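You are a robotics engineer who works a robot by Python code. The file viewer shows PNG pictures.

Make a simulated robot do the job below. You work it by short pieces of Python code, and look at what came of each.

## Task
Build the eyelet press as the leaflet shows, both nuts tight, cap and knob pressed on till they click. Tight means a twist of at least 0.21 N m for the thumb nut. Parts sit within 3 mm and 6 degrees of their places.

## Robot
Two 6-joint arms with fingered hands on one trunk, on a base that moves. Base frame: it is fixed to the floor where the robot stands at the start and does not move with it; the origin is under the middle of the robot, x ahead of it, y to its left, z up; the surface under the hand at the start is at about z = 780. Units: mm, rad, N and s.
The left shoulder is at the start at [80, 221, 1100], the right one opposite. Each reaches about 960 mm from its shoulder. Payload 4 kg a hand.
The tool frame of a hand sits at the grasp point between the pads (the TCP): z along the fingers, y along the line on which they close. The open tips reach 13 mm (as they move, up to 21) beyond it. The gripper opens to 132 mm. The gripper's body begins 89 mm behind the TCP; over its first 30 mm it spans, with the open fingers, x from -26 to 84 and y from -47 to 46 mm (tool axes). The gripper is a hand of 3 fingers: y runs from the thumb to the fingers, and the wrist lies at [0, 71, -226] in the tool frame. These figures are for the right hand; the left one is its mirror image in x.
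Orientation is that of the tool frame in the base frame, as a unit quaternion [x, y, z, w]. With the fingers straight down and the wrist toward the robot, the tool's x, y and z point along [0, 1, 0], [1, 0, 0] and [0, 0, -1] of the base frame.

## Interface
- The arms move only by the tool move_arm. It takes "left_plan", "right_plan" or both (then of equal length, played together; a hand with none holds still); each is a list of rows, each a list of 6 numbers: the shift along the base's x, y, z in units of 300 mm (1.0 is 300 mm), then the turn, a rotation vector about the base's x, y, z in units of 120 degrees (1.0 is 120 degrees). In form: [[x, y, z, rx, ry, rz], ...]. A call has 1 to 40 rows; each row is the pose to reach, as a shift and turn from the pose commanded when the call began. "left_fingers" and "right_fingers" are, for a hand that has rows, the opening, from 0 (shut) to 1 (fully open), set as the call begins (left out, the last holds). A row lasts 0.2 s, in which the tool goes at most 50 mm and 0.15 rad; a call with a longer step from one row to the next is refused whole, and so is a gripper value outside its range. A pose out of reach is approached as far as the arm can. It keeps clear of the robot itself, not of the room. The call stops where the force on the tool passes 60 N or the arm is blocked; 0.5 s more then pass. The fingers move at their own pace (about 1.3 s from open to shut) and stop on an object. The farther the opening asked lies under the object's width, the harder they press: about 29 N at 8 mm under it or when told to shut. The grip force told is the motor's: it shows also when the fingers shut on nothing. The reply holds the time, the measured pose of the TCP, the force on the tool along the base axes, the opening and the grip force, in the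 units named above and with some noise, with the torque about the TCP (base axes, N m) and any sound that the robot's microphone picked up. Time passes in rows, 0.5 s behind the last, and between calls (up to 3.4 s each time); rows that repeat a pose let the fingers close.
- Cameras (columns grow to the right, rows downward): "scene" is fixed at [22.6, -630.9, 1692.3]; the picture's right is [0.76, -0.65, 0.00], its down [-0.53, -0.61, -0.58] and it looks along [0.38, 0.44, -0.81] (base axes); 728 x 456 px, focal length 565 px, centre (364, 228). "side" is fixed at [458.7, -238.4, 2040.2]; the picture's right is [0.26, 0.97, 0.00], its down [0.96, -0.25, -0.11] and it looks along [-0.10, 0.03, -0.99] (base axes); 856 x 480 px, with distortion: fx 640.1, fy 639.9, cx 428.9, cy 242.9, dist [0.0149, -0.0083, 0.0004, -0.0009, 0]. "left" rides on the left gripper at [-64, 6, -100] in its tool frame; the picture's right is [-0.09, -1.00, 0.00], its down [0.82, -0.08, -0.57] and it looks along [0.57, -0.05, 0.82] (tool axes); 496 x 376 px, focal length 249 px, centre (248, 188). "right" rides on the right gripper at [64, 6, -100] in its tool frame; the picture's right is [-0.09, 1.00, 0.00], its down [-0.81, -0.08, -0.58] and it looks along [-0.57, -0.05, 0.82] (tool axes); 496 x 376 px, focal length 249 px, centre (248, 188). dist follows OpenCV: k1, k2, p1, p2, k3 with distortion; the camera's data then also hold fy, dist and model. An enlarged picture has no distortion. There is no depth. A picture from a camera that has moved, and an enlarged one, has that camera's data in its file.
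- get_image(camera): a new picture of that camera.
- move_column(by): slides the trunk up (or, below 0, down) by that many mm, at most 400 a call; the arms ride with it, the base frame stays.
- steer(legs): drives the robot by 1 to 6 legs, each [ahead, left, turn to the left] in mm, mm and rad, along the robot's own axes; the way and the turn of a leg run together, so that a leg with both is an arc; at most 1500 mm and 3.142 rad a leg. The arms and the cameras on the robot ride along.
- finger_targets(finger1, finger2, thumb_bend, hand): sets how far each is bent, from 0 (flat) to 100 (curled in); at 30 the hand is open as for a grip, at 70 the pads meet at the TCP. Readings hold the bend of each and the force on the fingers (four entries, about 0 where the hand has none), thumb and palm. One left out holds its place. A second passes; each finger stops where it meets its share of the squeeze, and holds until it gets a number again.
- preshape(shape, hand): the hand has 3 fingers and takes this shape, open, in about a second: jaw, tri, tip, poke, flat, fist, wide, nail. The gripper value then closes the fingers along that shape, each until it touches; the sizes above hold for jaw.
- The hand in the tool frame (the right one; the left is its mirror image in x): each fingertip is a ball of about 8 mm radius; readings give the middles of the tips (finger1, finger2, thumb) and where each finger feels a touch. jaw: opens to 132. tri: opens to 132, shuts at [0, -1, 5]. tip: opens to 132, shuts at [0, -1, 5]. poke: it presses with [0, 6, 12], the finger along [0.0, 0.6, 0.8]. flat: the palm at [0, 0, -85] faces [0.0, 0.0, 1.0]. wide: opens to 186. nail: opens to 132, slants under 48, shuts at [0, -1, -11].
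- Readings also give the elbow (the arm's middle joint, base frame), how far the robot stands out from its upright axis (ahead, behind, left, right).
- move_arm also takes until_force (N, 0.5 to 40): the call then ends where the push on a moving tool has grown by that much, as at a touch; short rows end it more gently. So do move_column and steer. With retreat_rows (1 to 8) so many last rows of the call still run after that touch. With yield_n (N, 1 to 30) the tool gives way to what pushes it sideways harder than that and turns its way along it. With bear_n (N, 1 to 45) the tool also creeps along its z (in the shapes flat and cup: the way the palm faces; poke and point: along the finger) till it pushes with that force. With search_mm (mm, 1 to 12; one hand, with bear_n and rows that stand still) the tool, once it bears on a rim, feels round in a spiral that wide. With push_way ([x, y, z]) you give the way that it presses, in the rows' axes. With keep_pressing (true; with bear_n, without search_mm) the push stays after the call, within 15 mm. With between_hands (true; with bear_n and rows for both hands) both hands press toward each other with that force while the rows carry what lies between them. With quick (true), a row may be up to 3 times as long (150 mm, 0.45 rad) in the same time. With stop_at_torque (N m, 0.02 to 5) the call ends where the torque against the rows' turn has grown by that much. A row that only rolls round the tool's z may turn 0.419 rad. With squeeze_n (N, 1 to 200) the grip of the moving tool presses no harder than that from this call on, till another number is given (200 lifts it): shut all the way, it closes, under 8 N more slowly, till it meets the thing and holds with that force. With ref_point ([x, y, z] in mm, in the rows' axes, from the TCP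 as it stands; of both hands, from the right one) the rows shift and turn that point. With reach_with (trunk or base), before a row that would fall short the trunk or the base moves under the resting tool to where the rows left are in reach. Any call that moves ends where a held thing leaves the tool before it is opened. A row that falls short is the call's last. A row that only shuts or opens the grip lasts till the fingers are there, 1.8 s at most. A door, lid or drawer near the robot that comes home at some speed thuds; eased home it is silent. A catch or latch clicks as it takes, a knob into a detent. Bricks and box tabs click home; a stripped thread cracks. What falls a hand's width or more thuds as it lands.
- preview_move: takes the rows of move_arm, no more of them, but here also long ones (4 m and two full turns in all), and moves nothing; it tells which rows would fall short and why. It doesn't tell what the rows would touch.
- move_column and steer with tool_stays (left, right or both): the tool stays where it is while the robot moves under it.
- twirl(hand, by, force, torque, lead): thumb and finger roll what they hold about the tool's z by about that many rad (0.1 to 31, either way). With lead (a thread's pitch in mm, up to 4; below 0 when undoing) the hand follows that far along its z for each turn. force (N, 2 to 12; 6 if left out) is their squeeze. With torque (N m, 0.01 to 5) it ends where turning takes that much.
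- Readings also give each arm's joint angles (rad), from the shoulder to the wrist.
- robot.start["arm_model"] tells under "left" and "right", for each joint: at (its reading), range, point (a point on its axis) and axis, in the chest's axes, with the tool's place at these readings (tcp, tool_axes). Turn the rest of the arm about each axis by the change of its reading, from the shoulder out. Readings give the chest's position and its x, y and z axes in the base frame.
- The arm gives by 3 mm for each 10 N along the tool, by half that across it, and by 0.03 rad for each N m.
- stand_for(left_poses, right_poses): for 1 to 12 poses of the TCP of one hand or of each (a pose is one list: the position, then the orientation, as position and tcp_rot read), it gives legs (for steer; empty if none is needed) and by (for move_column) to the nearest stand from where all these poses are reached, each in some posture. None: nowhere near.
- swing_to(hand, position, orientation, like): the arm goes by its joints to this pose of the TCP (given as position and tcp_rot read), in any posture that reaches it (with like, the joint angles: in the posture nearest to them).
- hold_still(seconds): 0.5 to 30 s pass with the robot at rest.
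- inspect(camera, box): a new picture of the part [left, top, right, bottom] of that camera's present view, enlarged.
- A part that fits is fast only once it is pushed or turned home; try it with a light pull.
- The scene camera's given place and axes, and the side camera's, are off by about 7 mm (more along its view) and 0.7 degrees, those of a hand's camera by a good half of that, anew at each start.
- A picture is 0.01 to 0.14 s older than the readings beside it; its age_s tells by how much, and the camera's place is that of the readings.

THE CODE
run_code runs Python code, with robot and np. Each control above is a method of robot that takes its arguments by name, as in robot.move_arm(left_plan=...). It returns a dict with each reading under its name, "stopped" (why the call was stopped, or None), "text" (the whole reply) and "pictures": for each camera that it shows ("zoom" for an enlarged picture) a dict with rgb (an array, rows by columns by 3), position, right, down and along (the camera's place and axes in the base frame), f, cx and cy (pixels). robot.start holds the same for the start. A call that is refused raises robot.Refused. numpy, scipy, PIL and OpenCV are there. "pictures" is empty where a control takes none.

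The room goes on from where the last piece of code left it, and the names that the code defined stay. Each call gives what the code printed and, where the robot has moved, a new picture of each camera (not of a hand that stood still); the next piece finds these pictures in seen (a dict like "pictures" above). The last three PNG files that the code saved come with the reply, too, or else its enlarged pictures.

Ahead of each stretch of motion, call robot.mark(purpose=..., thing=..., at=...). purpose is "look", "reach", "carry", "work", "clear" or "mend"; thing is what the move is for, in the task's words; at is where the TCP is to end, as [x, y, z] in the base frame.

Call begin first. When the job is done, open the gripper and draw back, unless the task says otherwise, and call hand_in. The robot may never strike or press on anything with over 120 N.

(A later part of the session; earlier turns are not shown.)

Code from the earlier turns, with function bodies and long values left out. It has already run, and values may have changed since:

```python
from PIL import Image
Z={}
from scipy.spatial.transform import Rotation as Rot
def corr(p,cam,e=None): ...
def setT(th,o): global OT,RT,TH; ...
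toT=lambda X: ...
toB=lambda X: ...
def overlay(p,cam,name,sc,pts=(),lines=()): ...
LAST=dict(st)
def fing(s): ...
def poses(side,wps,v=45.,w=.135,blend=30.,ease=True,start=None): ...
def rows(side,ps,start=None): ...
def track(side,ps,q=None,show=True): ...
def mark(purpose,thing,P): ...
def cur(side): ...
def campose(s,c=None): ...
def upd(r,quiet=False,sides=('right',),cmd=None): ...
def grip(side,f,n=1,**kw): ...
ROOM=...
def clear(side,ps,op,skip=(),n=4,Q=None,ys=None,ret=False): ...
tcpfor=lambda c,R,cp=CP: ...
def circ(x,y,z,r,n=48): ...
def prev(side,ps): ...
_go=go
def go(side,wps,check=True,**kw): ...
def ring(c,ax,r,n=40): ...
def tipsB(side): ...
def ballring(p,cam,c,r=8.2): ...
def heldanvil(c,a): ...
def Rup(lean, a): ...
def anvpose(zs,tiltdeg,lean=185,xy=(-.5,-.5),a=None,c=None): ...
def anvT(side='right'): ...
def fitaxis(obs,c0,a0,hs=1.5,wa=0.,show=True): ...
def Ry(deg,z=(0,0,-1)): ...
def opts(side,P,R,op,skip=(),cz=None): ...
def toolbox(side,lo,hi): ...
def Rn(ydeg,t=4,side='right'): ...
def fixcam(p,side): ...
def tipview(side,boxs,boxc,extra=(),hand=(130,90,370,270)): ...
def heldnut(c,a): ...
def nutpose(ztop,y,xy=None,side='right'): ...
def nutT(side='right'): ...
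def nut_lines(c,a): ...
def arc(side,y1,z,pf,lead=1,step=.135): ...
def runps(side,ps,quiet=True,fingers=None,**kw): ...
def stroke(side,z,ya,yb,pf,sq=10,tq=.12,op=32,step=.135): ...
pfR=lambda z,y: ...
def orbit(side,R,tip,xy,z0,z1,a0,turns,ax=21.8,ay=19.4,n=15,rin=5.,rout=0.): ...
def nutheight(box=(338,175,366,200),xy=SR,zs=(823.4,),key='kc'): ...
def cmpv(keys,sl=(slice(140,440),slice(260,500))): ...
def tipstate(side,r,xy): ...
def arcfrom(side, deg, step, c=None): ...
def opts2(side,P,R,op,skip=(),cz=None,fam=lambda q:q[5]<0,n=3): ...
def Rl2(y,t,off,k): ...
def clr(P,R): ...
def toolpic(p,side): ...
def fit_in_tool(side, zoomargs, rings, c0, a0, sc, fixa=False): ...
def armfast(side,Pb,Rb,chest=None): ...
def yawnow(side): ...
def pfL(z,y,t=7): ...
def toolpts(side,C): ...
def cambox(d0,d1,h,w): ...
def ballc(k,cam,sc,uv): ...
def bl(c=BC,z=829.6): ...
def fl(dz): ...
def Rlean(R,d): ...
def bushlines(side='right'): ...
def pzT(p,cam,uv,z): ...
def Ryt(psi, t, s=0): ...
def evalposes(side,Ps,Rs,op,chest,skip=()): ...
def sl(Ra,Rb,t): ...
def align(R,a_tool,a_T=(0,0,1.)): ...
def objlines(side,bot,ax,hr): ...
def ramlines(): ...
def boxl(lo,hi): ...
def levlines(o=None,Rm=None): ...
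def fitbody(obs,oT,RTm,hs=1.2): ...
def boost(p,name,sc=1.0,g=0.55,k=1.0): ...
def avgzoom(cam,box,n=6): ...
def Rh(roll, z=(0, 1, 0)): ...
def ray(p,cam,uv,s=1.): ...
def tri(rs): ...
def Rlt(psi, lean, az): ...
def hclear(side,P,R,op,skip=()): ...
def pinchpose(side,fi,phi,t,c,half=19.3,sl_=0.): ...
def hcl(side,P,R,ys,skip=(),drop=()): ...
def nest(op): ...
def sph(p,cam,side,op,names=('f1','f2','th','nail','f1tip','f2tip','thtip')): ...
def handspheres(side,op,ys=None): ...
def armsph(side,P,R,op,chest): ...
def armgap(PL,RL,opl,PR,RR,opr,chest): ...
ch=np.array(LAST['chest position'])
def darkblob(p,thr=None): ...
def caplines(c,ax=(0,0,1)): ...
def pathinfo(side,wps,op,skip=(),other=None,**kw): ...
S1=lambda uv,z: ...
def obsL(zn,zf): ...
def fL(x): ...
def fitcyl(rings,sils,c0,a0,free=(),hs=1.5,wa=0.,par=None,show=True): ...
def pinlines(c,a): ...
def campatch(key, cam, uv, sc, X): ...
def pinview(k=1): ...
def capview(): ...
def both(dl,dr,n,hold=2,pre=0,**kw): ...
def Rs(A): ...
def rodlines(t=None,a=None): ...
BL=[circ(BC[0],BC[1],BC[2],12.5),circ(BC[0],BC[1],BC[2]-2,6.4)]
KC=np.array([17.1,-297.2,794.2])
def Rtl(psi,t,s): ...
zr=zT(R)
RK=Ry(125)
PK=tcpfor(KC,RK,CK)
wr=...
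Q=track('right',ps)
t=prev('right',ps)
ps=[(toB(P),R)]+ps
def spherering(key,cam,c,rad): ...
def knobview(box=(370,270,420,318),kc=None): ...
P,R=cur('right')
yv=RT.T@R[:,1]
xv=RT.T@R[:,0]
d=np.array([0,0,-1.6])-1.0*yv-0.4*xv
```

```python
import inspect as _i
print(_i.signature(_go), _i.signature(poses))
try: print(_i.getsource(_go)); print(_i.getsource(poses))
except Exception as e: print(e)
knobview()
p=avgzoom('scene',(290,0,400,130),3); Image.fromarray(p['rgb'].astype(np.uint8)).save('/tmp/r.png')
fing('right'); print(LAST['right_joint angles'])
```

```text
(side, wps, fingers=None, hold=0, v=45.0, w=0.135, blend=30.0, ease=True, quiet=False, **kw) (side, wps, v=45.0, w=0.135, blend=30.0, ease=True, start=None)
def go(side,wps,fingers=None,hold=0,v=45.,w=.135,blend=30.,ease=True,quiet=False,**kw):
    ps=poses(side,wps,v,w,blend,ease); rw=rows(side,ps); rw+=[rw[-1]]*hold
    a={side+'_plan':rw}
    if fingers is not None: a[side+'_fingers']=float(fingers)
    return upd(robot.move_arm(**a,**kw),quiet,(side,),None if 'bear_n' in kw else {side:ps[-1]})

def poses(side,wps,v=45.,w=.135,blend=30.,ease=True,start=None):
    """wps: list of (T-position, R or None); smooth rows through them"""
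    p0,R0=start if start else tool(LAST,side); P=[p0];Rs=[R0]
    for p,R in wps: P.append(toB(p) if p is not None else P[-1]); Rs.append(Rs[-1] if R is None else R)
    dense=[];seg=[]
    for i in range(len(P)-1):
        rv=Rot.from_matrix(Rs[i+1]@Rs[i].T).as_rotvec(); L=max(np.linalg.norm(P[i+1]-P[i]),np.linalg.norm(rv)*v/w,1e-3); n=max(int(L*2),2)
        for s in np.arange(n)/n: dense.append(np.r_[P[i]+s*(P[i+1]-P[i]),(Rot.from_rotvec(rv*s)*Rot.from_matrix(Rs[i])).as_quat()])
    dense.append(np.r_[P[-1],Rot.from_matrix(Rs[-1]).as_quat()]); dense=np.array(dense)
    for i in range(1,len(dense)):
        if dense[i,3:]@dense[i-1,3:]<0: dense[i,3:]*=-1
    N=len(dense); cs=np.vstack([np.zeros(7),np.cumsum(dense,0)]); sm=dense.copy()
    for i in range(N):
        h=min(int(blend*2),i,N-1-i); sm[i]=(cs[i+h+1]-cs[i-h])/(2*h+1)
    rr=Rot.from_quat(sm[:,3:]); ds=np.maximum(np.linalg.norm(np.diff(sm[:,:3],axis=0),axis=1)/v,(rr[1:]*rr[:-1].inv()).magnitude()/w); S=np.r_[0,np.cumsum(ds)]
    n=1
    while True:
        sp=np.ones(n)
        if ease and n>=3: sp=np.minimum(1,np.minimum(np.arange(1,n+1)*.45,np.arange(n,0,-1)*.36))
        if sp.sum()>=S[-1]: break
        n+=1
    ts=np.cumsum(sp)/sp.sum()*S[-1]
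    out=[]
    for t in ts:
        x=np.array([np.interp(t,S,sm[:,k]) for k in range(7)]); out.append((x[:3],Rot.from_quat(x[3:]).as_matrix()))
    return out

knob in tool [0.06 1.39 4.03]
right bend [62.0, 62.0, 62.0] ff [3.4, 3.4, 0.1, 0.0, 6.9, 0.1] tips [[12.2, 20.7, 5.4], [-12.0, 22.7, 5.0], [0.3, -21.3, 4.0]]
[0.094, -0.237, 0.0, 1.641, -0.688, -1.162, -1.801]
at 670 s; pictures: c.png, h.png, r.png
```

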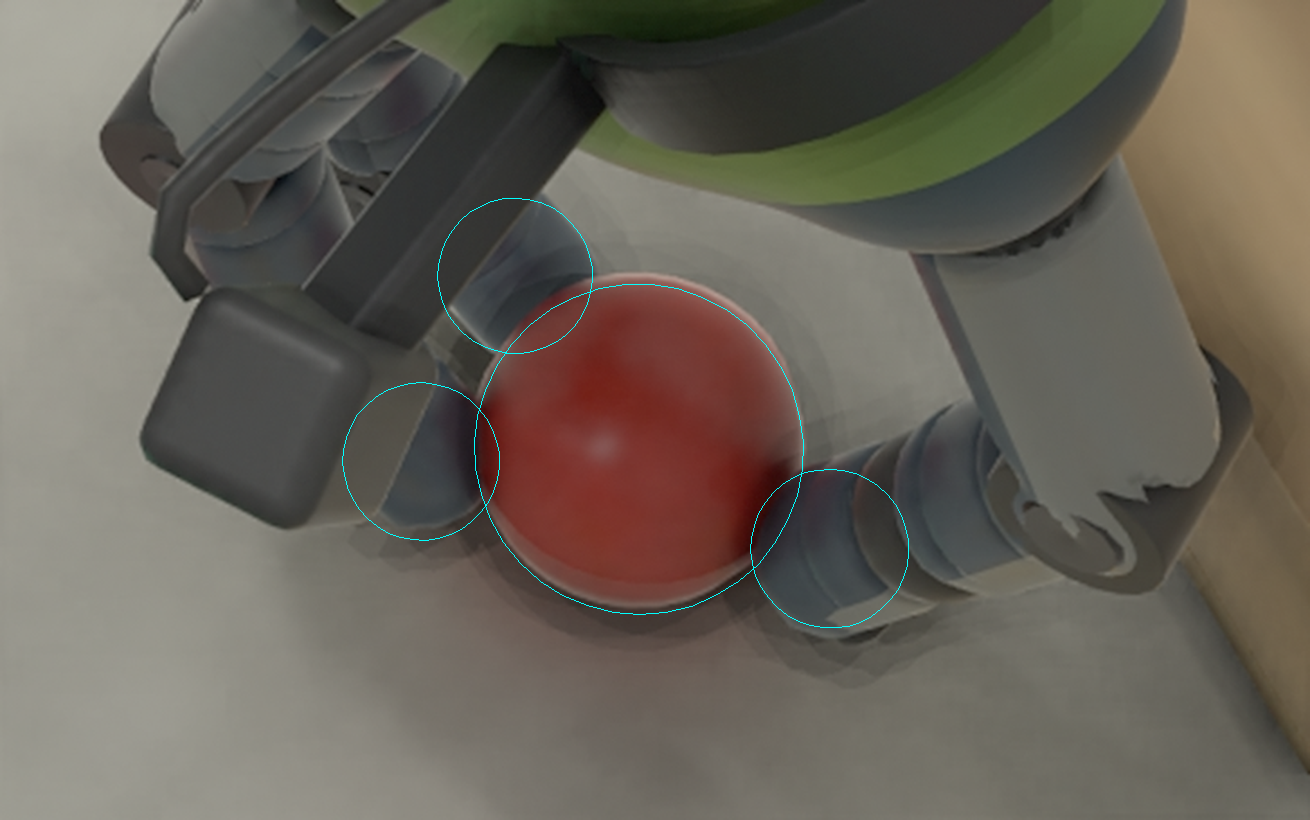

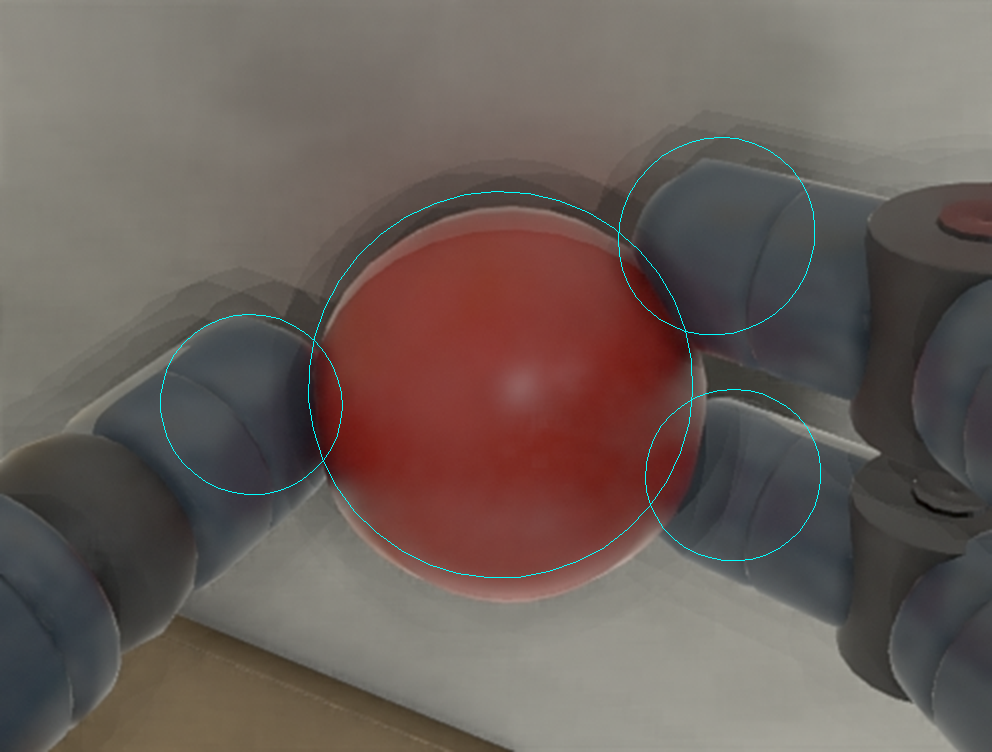

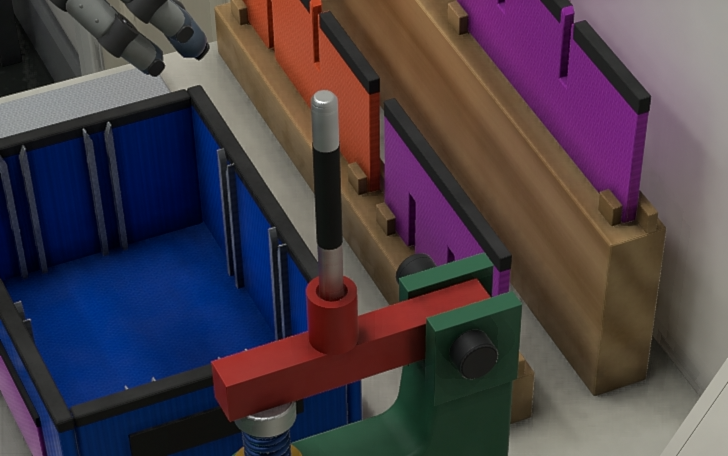

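```python
P,R=cur('right'); print(P)
Ps=np.array([P+[0,0,d] for d in range(0,100,15)])
for d,Pp in zip(range(0,100,15),Ps):
    e=evalposes('right',Pp[None],R[None],0.2,ch+[0,0,d],('knob','table'))
    print(d,[np.round(x,2) for x in e])
```

```text
[  17.94 -298.31  798.23]
0 [array([-0.23]), array([1.63]), array([1.16]), array([173.93]), array([19.6]), array([172.92])]
15 [array([-0.23]), array([1.63]), array([1.16]), array([173.93]), array([23.44]), array([180.49])]
30 [array([-0.23]), array([1.63]), array([1.16]), array([173.93]), array([28.21]), array([188.06])]
45 [array([-0.23]), array([1.63]), array([1.16]), array([173.93]), array([36.97]), array([195.63])]
60 [array([-0.23]), array([1.63]), array([1.16]), array([173.93]), array([44.28]), array([198.14])]
75 [array([-0.23]), array([1.63]), array([1.16]), array([173.93]), array([53.51]), array([200.8])]
90 [array([-0.23]), array([1.63]), array([1.16]), array([173.93]), array([64.9]), array([200.8])]
at 670 s; pictures: none, as the robot has not moved
```

```python
mark('carry','knob',(39.6,0.4,1175))
r=robot.move_column(by=90); print(r['text'][:1800])
upd(r,sides=('right','left')); fing('right')
```

```text
t: 671.5
left_position: [531.2, 164.2, 1148.5]
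left_tcp_rot: [0.824, -0.263, 0.268, 0.424]
left_force: [0.9, 0.5, -1.0]
left_moment: [-0.02, 0.01, 0.02]
left_opening: 36.8
left_finger_force: 0.0
left_shape: jaw
left_bend: [59.0, 59.0, 59.0]
left_finger forces: [0.0, 0.1, 0.0, 0.1, 0.0, 0.1]
left_fingertips: [[-11.3, 26.0, 5.4], [12.1, 25.5, 5.8], [0.5, -26.8, 4.2]]
left_joint angles: [0.271, -0.005, 0.0, 1.963, 0.494, -1.4, -2.121]
left_elbow: [116.1, 226.2, 1204.3]
right_position: [384.6, -314.4, 887.9]
right_tcp_rot: [-0.17, 0.985, 0.0, 0.001]
right_force: [0.4, -0.5, 0.4]
right_moment: [-0.02, 0.0, -0.01]
right_opening: 26.3
right_finger_force: 7.1
right_shape: wide
right_bend: [62.0, 62.0, 62.0]
right_finger forces: [3.3, 3.5, 0.1, 0.0, 6.7, 0.0]
right_fingertips: [[12.2, 20.7, 5.4], [-12.0, 22.7, 5.0], [0.3, -21.3, 4.0]]
right_touch: [[8.7, 17.8, 2.7], [-8.4, 17.3, 3.4], [-1.3, -15.5, 4.0]]
right_joint angles: [0.094, -0.236, 0.0, 1.642, -0.688, -1.162, -1.801]
right_elbow: [29.0, -215.6, 1209.9]
trunk travel left (down, up): [-835.0, 5.0]
robot x, y, heading: [-1.2, 3.4, -0.004]
stands out: [575.0, 290.0, 378.0, 378.0]
chest position: [2.4, -0.5, 1580.5]
chest axes: [[1.0, 0.0, -0.0014], [0.0, 1.0, 0.0], [0.0014, 0.0, 1.0]]
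stops so far: 1, the hardest at 61 N
t 671.5 stopped: None
right T [  18.38 -298.5   887.41] z [0.001, -0.0, -1.0] y [-0.573, 0.82, -0.001] F [ 0.52 -0.38  0.4 ] M [-0.02 -0.01 -0.01] open 26.3 grip 7.1 q [ 0.09 -0.24  1.64 -0.69 -1.16 -1.8 ]
left T [  30.64  201.03 1148.22] z [0.433, -0.752, -0.498] y [-0.503, -0.659, 0.559] F [ 0.73  0.72 -1.  ] M [-0.02  0.    0.02] open 36.8 grip 0.0 q [ 0.27 -0.01  1.96  0.49 -1.4  -2.12]
  > right_touch: [[8.7, 17.8, 2.7], [-8.4, 17.3, 3.4], [-1.3, -15.5, 4.0]]
  > stops so far: 1, the hardest at 61 N
right bend [62.0, 62.0, 62.0] ff [3.3, 3.5, 0.1, 0.0, 6.7, 0.0] tips [[12.2, 20.7, 5.4], [-12.0, 22.7, 5.0], [0.3, -21.3, 4.0]]
at 672 s; pictures: scene, right, left, side
```

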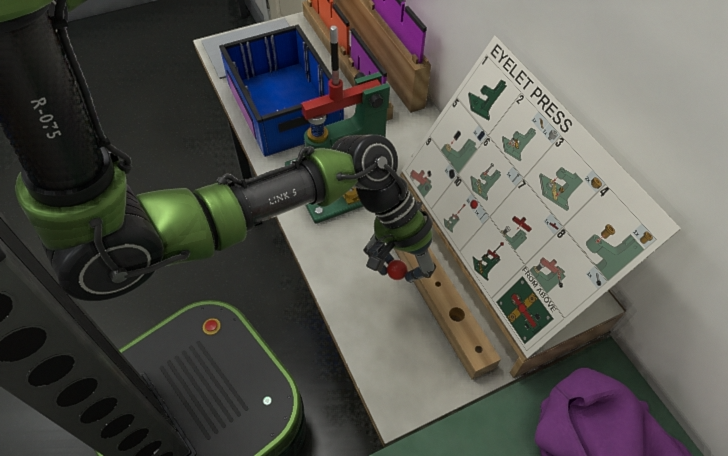

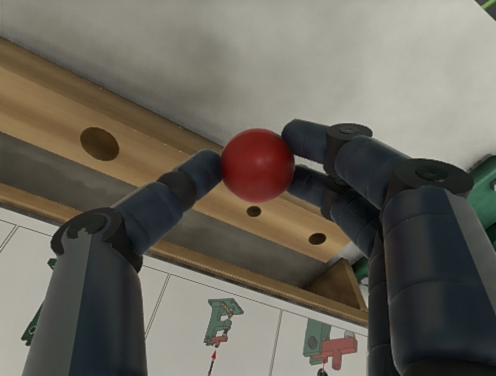

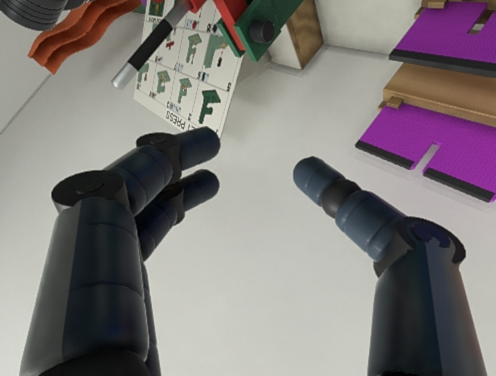

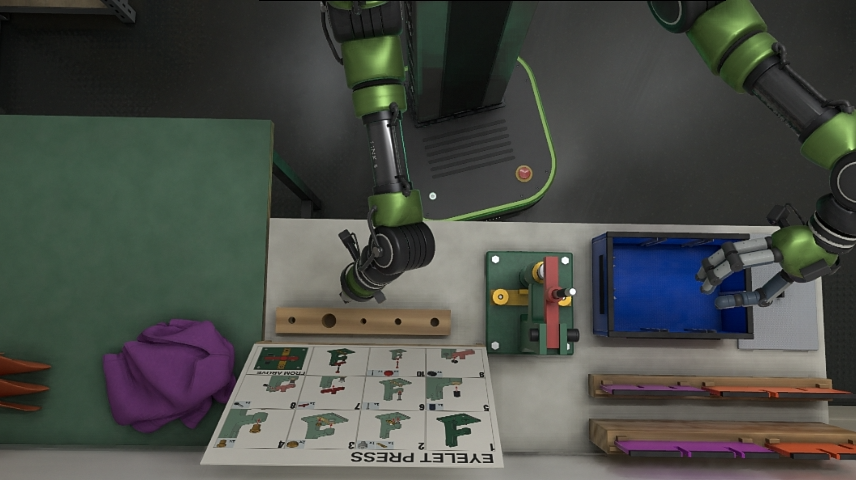

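```python
ch=np.array(LAST['chest position']); 
P,R=cur('right')
ROOM.pop('knob',None)
kt=np.array([0,2.0,3.5])
Rk=Ry(167)
Pk=tcpfor((39.6,0.4,1173),Rk,kt); print(Pk)
wps=[((18,-240,1090),Ry(140)),((28,-110,1195),Ry(156)),(Pk+[0,-8,14],Rk),(Pk,Rk)]
ps=pathinfo('right',wps,0.2,skip=('table',),blend=30.)
print(prev('right',ps))
p=robot.get_image(camera='left'); 
print(toT(np.array(p['pictures']['left']['position'])))
```

```text
[  41.55   -0.05 1176.5 ]
0 [  18. -293.  906.] q2 -0.24 q6 1.21 spare 190 hand 80 arm 197 
1 [  18. -282.  943.] q2 -0.26 q6 1.28 spare 221 hand 114 arm 190 
2 [  18. -271.  984.] q2 -0.27 q6 1.37 spare 255 hand 140 arm 188 
3 [  18. -259. 1025.] q2 -0.26 q6 1.45 spare 287 hand 160 arm 195 
4 [  18. -247. 1067.] q2 -0.24 q6 1.55 spare 317 hand 180 arm 208 
5 [  19. -224. 1103.] q2 -0.19 q6 1.64 spare 338 hand 178 arm 217 
6 [  22. -191. 1130.] q2 -0.13 q6 1.73 spare 346 hand 149 arm 219 
7 [  24. -157. 1157.] q2 -0.05 q6 1.80 spare 349 hand 124 arm 225 
8 [  27. -124. 1183.] q2 0.03 q6 1.87 spare 348 hand 99 arm 229 
9 [  32.  -83. 1194.] q2 0.11 q6 1.88 spare 331 hand 64 arm 219 
10 [  37.  -40. 1192.] q2 0.17 q6 1.86 spare 304 hand 30 arm 204 
11 [  41.  -10. 1187.] q2 0.21 q6 1.82 spare 283 hand 20 arm 194 
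12 [  42.   -0. 1176.] q2 0.22 q6 1.80 spare 272 hand 10 arm 187 
every row is in reach
[ -64.39  273.1  1158.8 ]
at 672 s; pictures: scene, side
```

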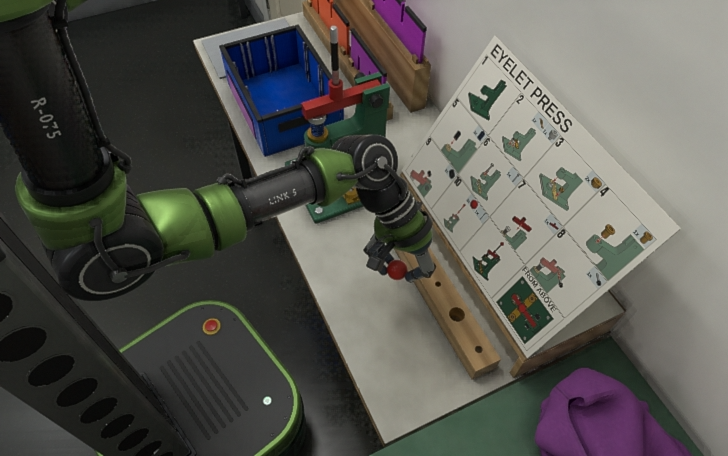

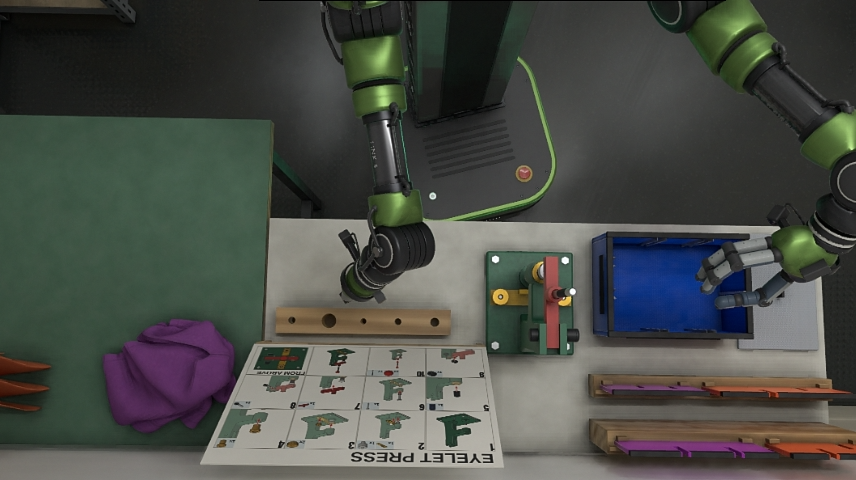

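```python
wps=[((18,-240,1090),Ry(140)),((28,-110,1198),Ry(156)),(Pk+[0,-8,16],Rk),(Pk,Rk)]
r=go('right',wps,hold=1,blend=30.,v=42.); fing('right')
P,R=cur('right'); kc=P+RT.T@R@kt; print('knob centre',kc)
```

```text
t 675.6 stopped: None
right T [  43.42    0.25 1176.72] z [0.003, 0.002, -1.0] y [-0.975, 0.223, -0.003] F [ 0.43  0.33 -0.3 ] M [ 0.   -0.01 -0.01] open 26.2 grip 6.6 q [-0.57  0.21  2.02 -0.61 -1.79 -2.35]
  > right_touch: [[8.4, 16.8, 2.2], [-9.4, 16.1, 3.3], [-2.7, -14.4, 2.9]]
  > right joints allow a turn about the tool's z of: [0.349, -0.698]
  > stops so far: 1, the hardest at 61 N
right bend [62.0, 62.0, 62.0] ff [2.7, 3.8, 0.0, 0.0, 6.3, 0.0] tips [[12.2, 20.7, 5.4], [-12.0, 22.7, 5.0], [0.3, -21.3, 4.0]]
knob centre [  40.26    0.51 1173.08]
at 676 s; pictures: scene, right, side
```

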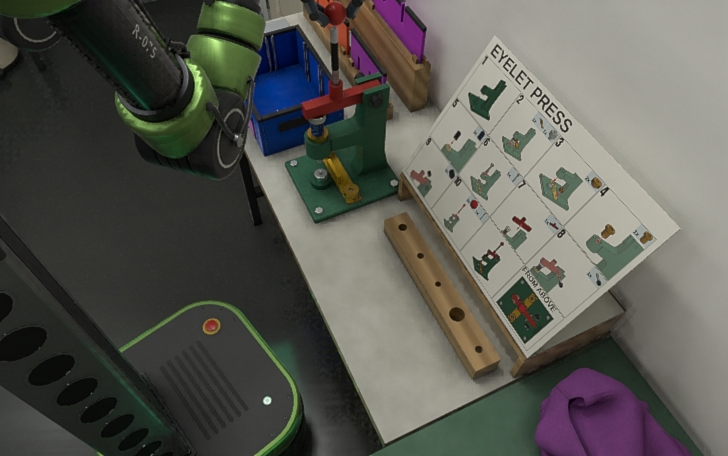

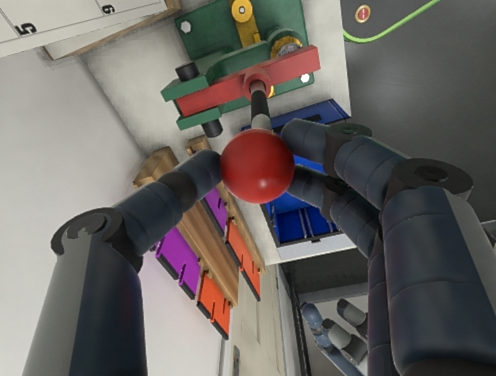

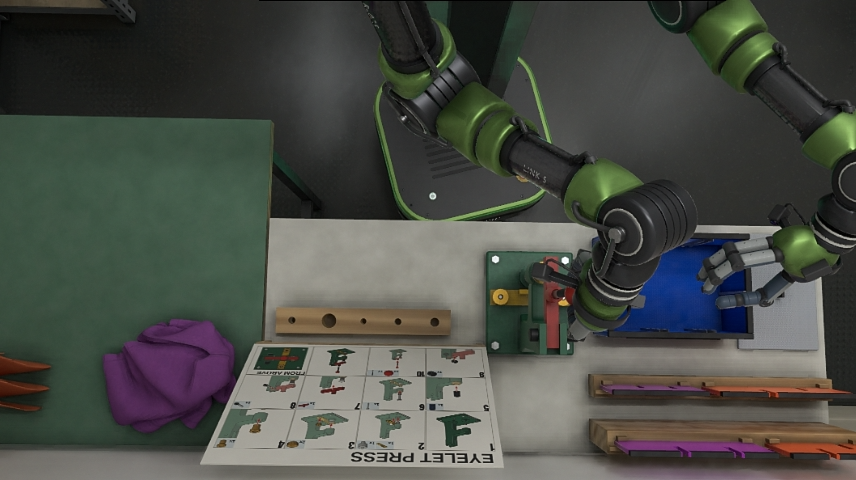

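```python
RTOP=np.array([39.6,0.4,1151.5])
def rodl(): return [ring(RTOP,(0,0,1),4),ring(RTOP-[0,0,5],(0,0,1),6),ring(RTOP-[0,0,25],(0,0,1),6)]
def kview(kc,sc=1.8):
    Z['c']=avgzoom('scene',(310,0,362,56),5); q=dict(Z['c']); q['rgb']=(q['rgb']/255)**.7*255; overlay(q,'scene','/tmp/c.png',2,lines=[spherering('c','scene',kc,17.2)]+rodl())
    Z['l']=fixcam(avgzoom('left',(75,62,145,132),5),'left'); q=dict(Z['l']); q['rgb']=(q['rgb']/255)**.7*255; overlay(q,'left','/tmp/l.png',2.4,lines=[spherering('l','left',kc,17.2)]+rodl())
    Z['h']=fixcam(avgzoom('right',(190,60,330,220),3),'right'); q=dict(Z['h']); q['rgb']=(q['rgb']/255)**.7*255; overlay(q,'right','/tmp/h.png',2.4,lines=[spherering('h','right',kc,17.2)]+rodl())
kview(kc)
```

```text
at 676 s; pictures: c.png, l.png, h.png
```

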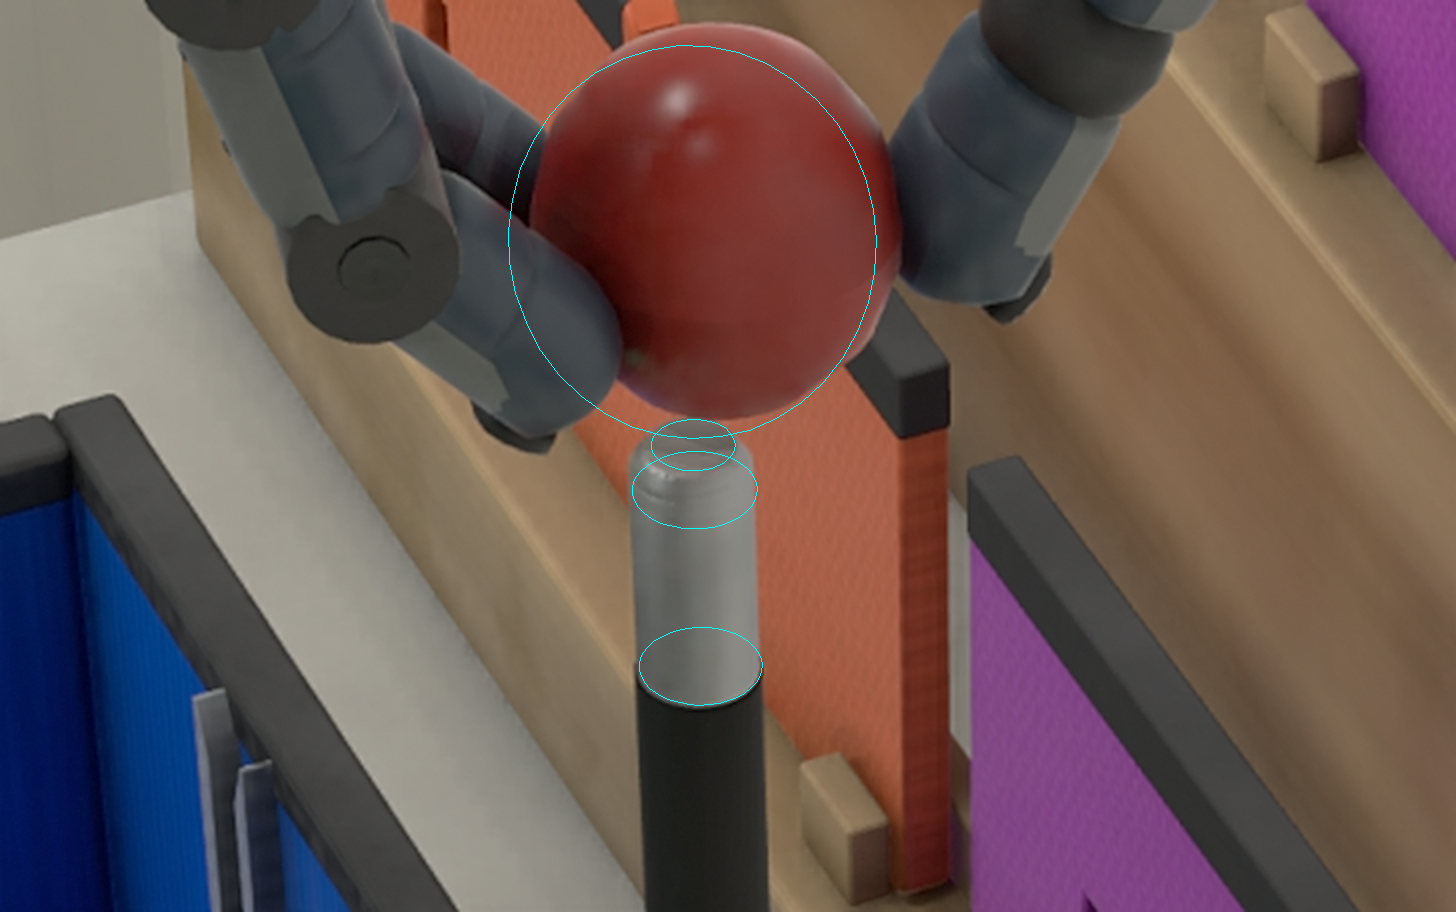

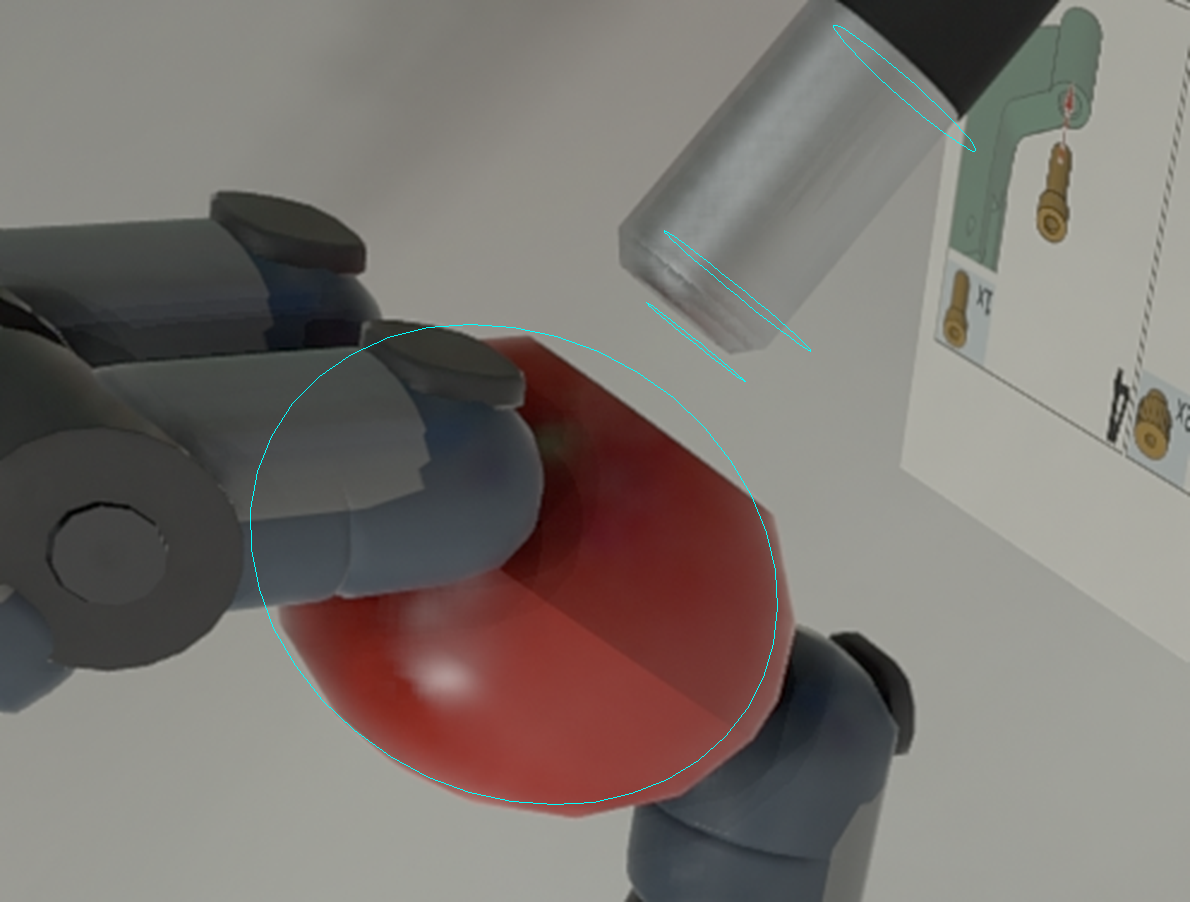

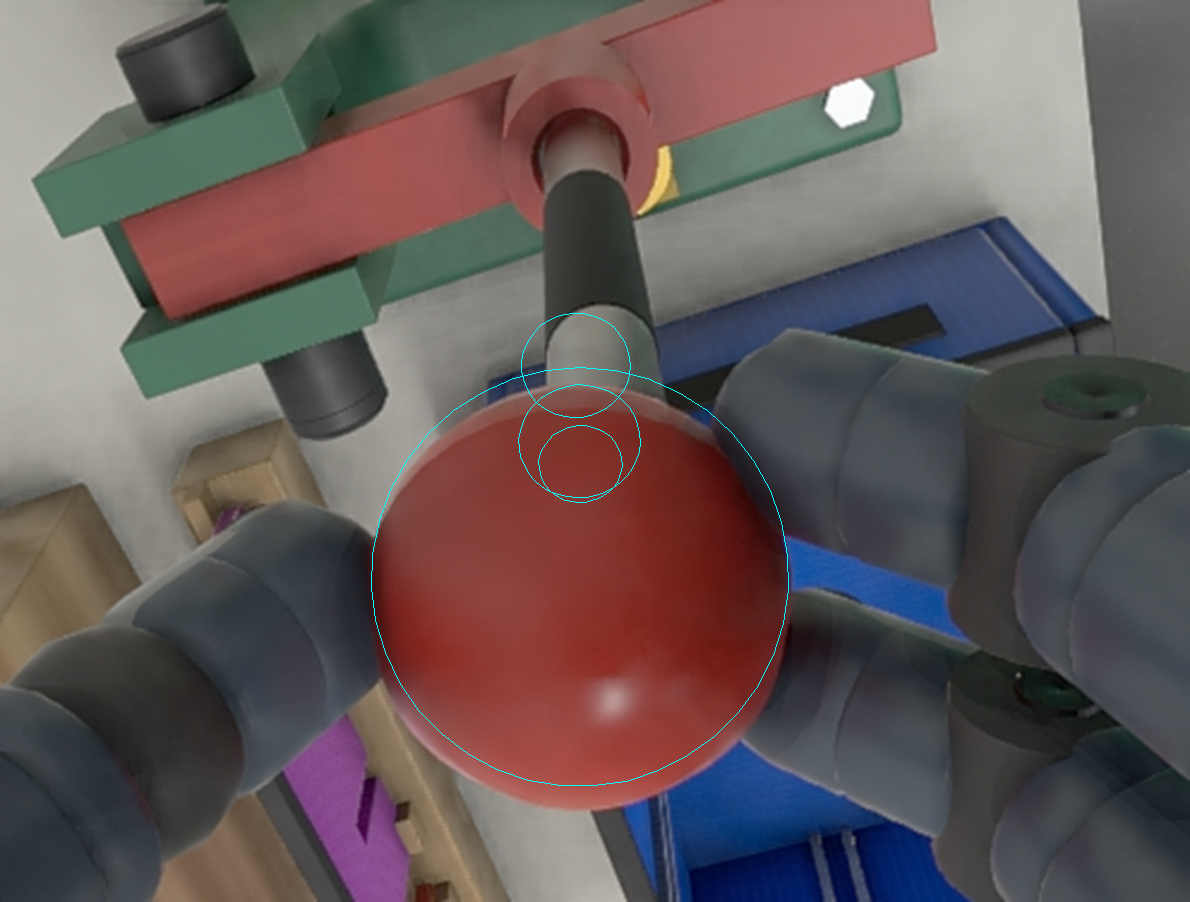

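```python
def vplane(key,cam,uv,s,ref):
    o,d=ray(Z[key],cam,uv,s); return o,d
o,d=ray(Z['l'],'left',(530,337),2.4); print(o,d)
```

```text
(p, cam, uv, s=1.0)
[ -64.27  271.58 1161.57] [ 0.33 -0.94 -0.01]
at 676 s; pictures: none, as the robot has not moved
```

```python
def onplane(key,cam,uv,s,ref):
    o,d=ray(Z[key],cam,uv,s); n=ref-o; n[2]=0; n/=np.linalg.norm(n); t=((ref-o)@n)/(d@n); X=o+t*d; e=np.array([-n[1],n[0],0]); return np.array([(X-ref)@e,X[2]]),e
L=lambda uv:onplane('l','left',uv,2.4,RTOP)[0]
a,b=L((530,337)),L((773,513)); print('knob bottom',a,b,(a+b)/2,'tilt',np.degrees(np.arctan2(b[1]-a[1],b[0]-a[0])), 'e',onplane('l','left',(530,337),2.4,RTOP)[1])
a,b=L((500,570)),L((730,724)); print('knob equator',a,b,'tilt',np.degrees(np.arctan2(b[1]-a[1],b[0]-a[0])))
print('rod',L((808,0)),L((620,230)),L((958,117)),L((771,346)),L((621,265)),L((731,353)))
print('knob top',L((280,608)),L((365,738)),L((470,797)),L((578,816)),L((680,795)),L((755,740)),L((794,628)))
C=lambda uv:onplane('c','scene',uv,2,RTOP)[0]
print('scene knob',C((716.5,220)),C((531,220)),C((902,220)),'rod',C((628,470)),C((755,470)),C((636,670)),C((762,670)),onplane('c','scene',(700,220),2,RTOP)[1])
H=lambda uv:onplane('h','right',uv,2.4,RTOP)[0]
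print('hand knob',H((585,594)),H((376,594)),H((794,594)),'rod',H((547,360)),H((659,360)),H((545,215)),H((628,205)),onplane('h','right',(585,594),2.4,RTOP)[1])
```

```text
knob bottom [  -8.2  1158.92] [  10.81 1158.07] [   1.3  1158.49] tilt -2.5596450469341696 e [0.93 0.36 0.  ]
knob equator [  -0.47 1174.12] [  17.54 1173.16] tilt -3.062562147665603
rod [  -8.22 1126.34] [  -8.12 1148.54] [   3.74 1125.42] [   3.79 1148.13] [  -6.72 1150.52] [   2.1  1150.47]
knob top [  -9.42 1185.94] [  -0.32 1190.25] [   7.24 1189.41] [  13.53 1185.87] [  17.96 1179.95] [  19.56 1173.  ] [  16.79 1164.14]
scene knob [  -2.87 1175.74] [  14.4 1176.1] [ -20.17 1175.39] rod [   6.32 1148.88] [  -5.81 1148.61] [   6.33 1126.21] [  -5.96 1125.91] [-0.93  0.38  0.  ]
hand knob [  -0.16 1175.86] [ -17.54 1174.04] [  16.56 1177.6 ] rod [  -3.18 1124.02] [   9.19 1126.04] [  -3.37 1067.73] [   8.72 1065.43] [-0.97  0.25  0.  ]
at 676 s; pictures: none, as the robot has not moved
```

```python
P,R=cur('right'); kc=P+RT.T@R@kt
ax=np.array([0.031,0.036,1]); ax/=np.linalg.norm(ax)
rv=np.cross(ax,[0,0,1]); dR=Rot.from_rotvec(RT@rv).as_matrix()
R2=dR@R; kc2=kc+[-3.9,-1.4,-6]
P2=kc2-RT.T@R2@kt
r=go('right',[(P2,R2)],hold=1,v=6.,blend=0.); fing('right')
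P,R=cur('right'); kc=P+RT.T@R@kt; print(kc)
kview(np.array([39.6,0.4,1169.5]))
```

```text
t 676.4 stopped: None
right T [  38.73   -2.64 1171.53] z [0.027, 0.035, -0.999] y [-0.975, 0.223, -0.019] F [-0.78  0.2  -0.3 ] M [0.01 0.01 0.01] open 26.2 grip 6.5 q [-0.57  0.17  2.06 -0.61 -1.76 -2.32]
  > right_touch: [[7.8, 16.2, 3.2], [-9.2, 15.8, 2.9], [-1.9, -14.7, 2.0]]
  > right joints allow a turn about the tool's z of: [0.349, -0.698]
  > stops so far: 1, the hardest at 61 N
right bend [62.0, 62.0, 62.0] ff [2.7, 3.8, 0.0, 0.0, 6.4, 0.1] tips [[12.2, 20.7, 5.4], [-12.0, 22.7, 5.0], [0.3, -21.3, 4.0]]
[  36.54   -1.31 1167.4 ]
at 676 s; pictures: scene, right, side, c.png, l.png, h.png
```

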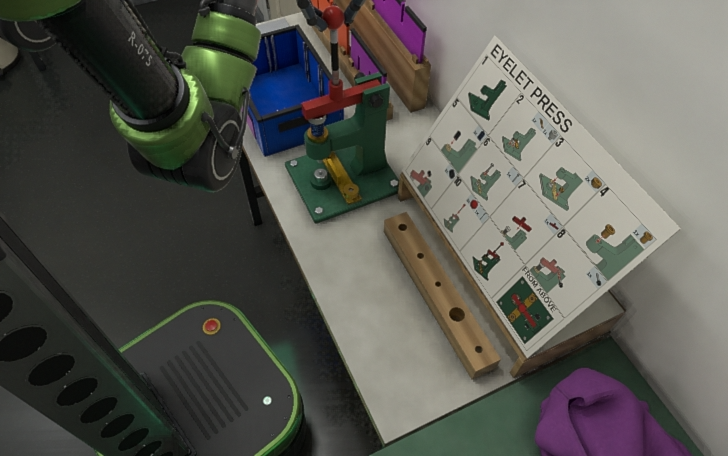

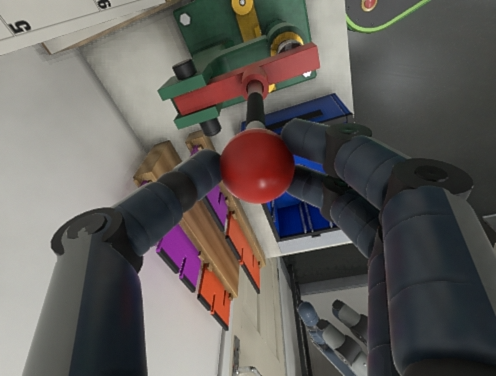

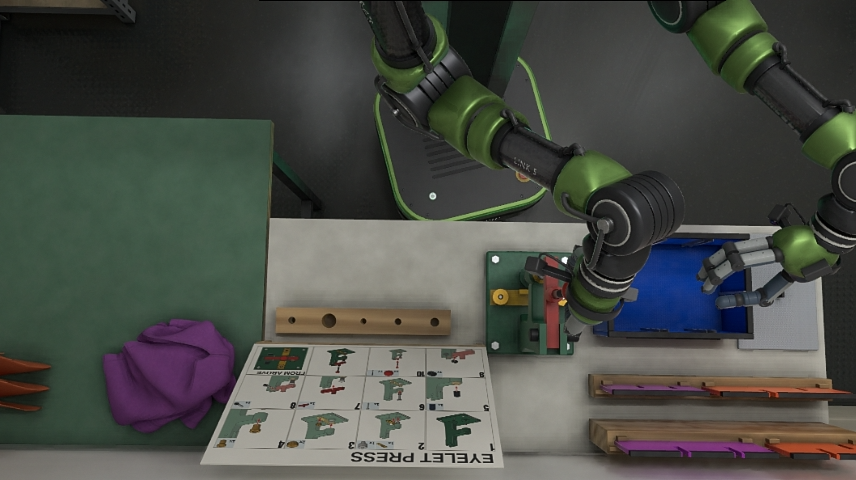

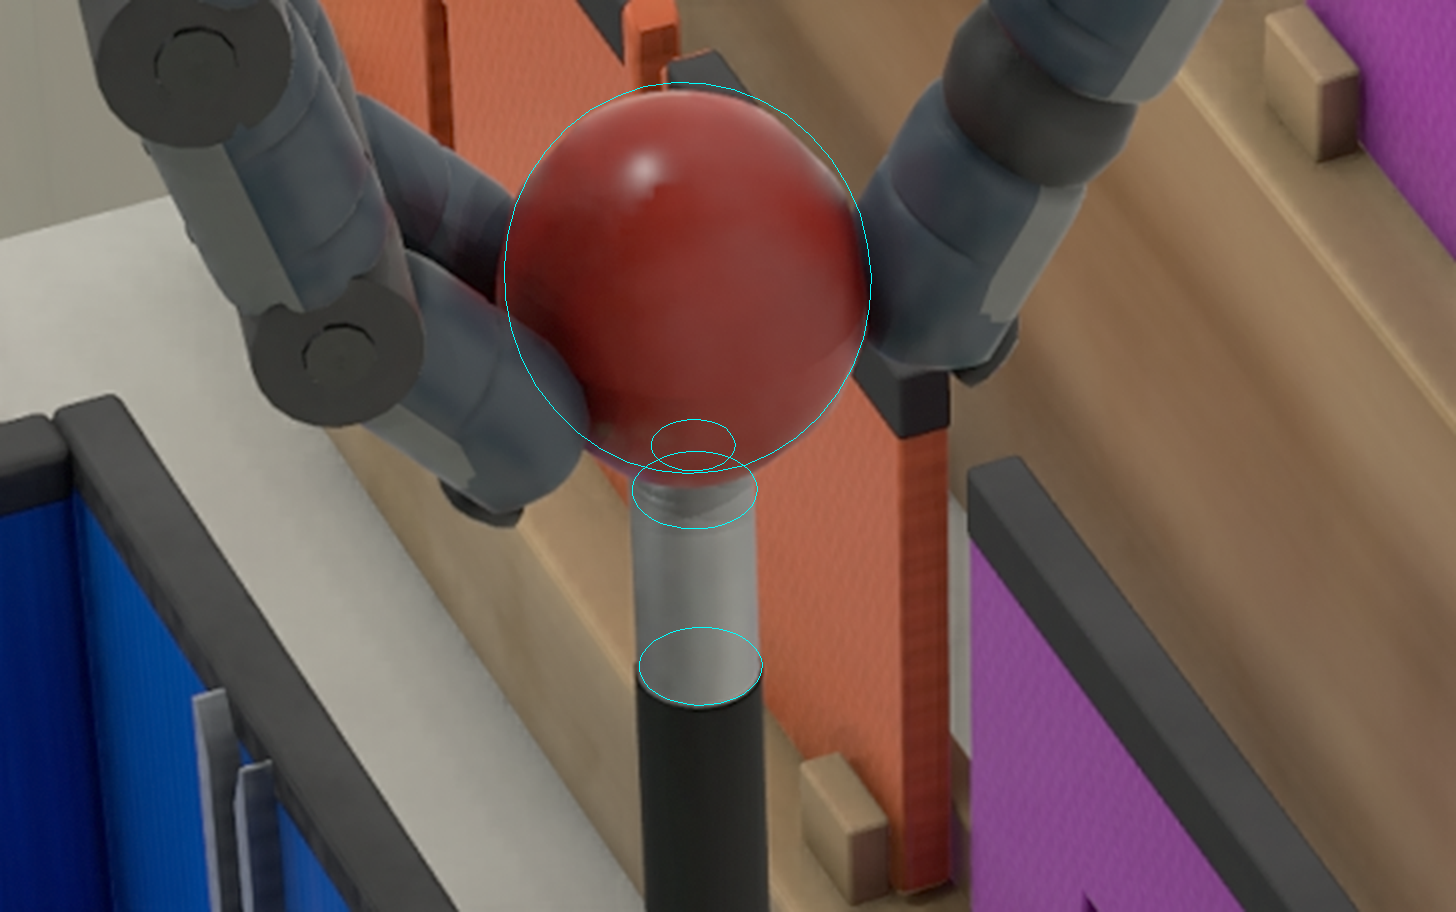

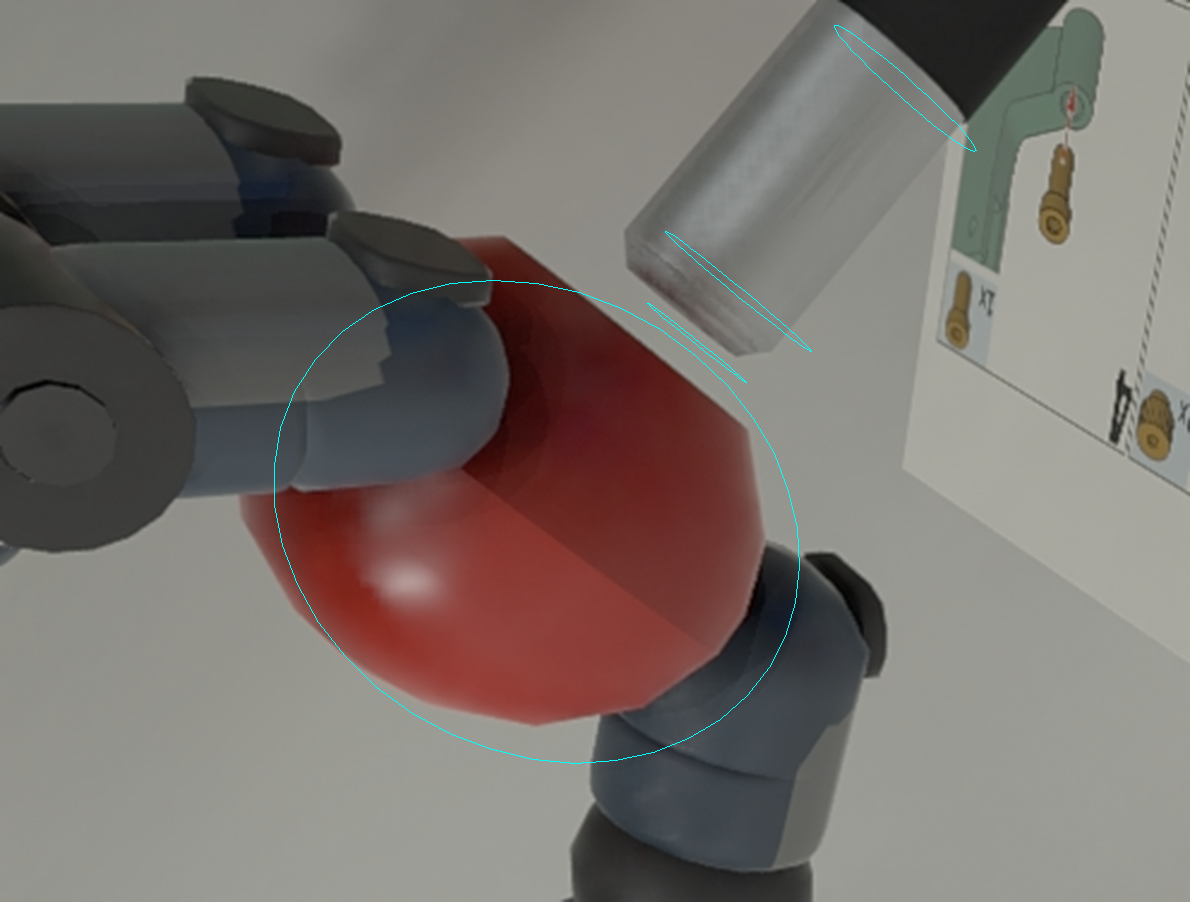

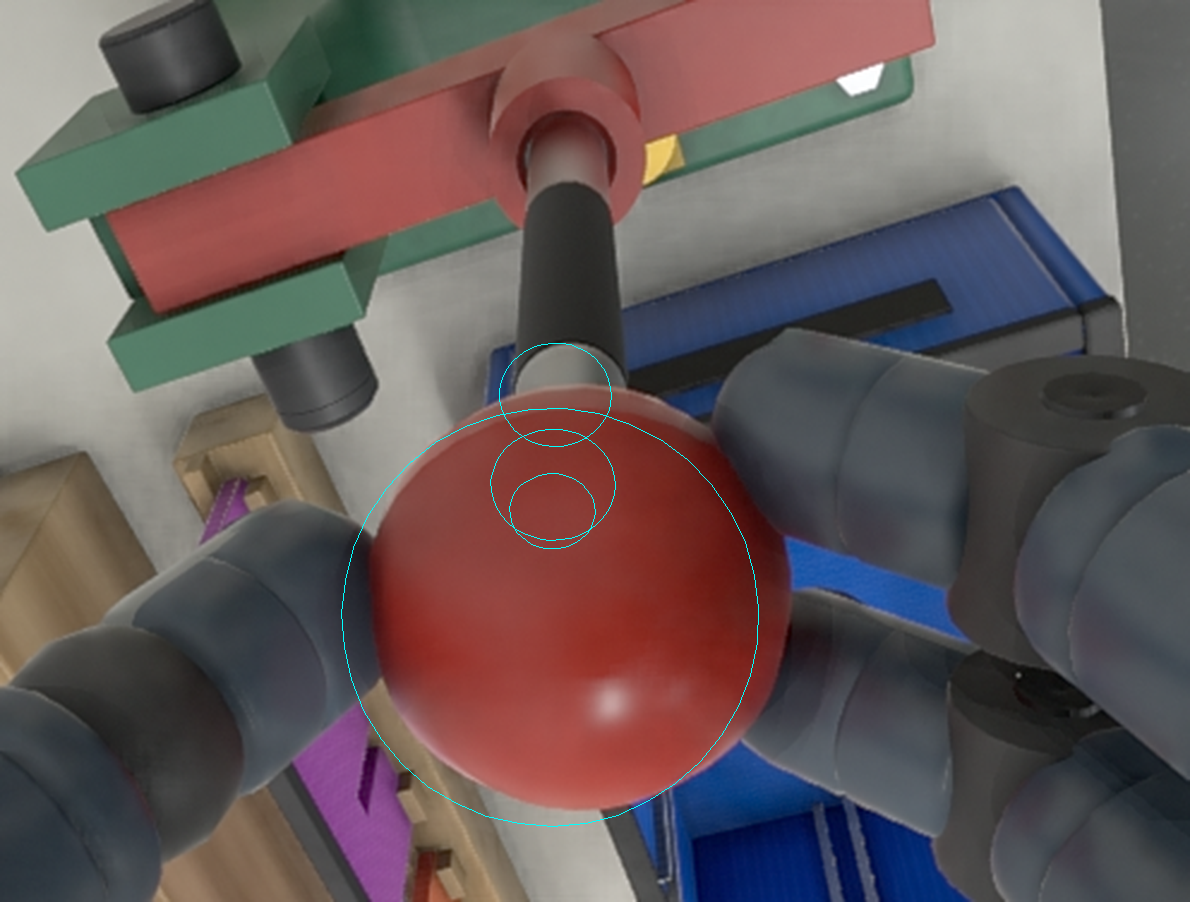

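```python
a,b=L((504,237)),L((748,429)); print('knob bottom',a,b,(a+b)/2,'tilt',np.degrees(np.arctan2(b[1]-a[1],b[0]-a[0])))
print('rod',L((813,0)),L((625,232)),L((964,120)),L((776,349)),L((627,268)),L((737,356)))
print('scene knob',C((497,289)),C((867,289)),'rod',C((631,510)),C((756,510)))
print('hand knob',H((374,594)),H((792,594)),'rod',H((516,370)),H((626,365)),H((525,215)),H((612,215)))
```

```text
knob bottom [ -13.29 1154.33] [   6.  1154.2] [  -3.65 1154.27] tilt -0.3878944698076502
rod [  -8.03 1126.1 ] [  -7.86 1148.44] [   4.12 1125.3 ] [   4.12 1148.08] [  -6.37 1150.43] [   2.47 1150.38]
scene knob [  17.9  1168.85] [ -16.8  1168.12] rod [   6.19 1144.42] [  -5.8  1144.15]
hand knob [ -15.07 1166.22] [  20.74 1164.7 ] rod [  -4.45 1120.  ] [   7.84 1118.04] [  -4.88 1068.06] [   7.35 1067.34]
at 676 s; pictures: none, as the robot has not moved
```

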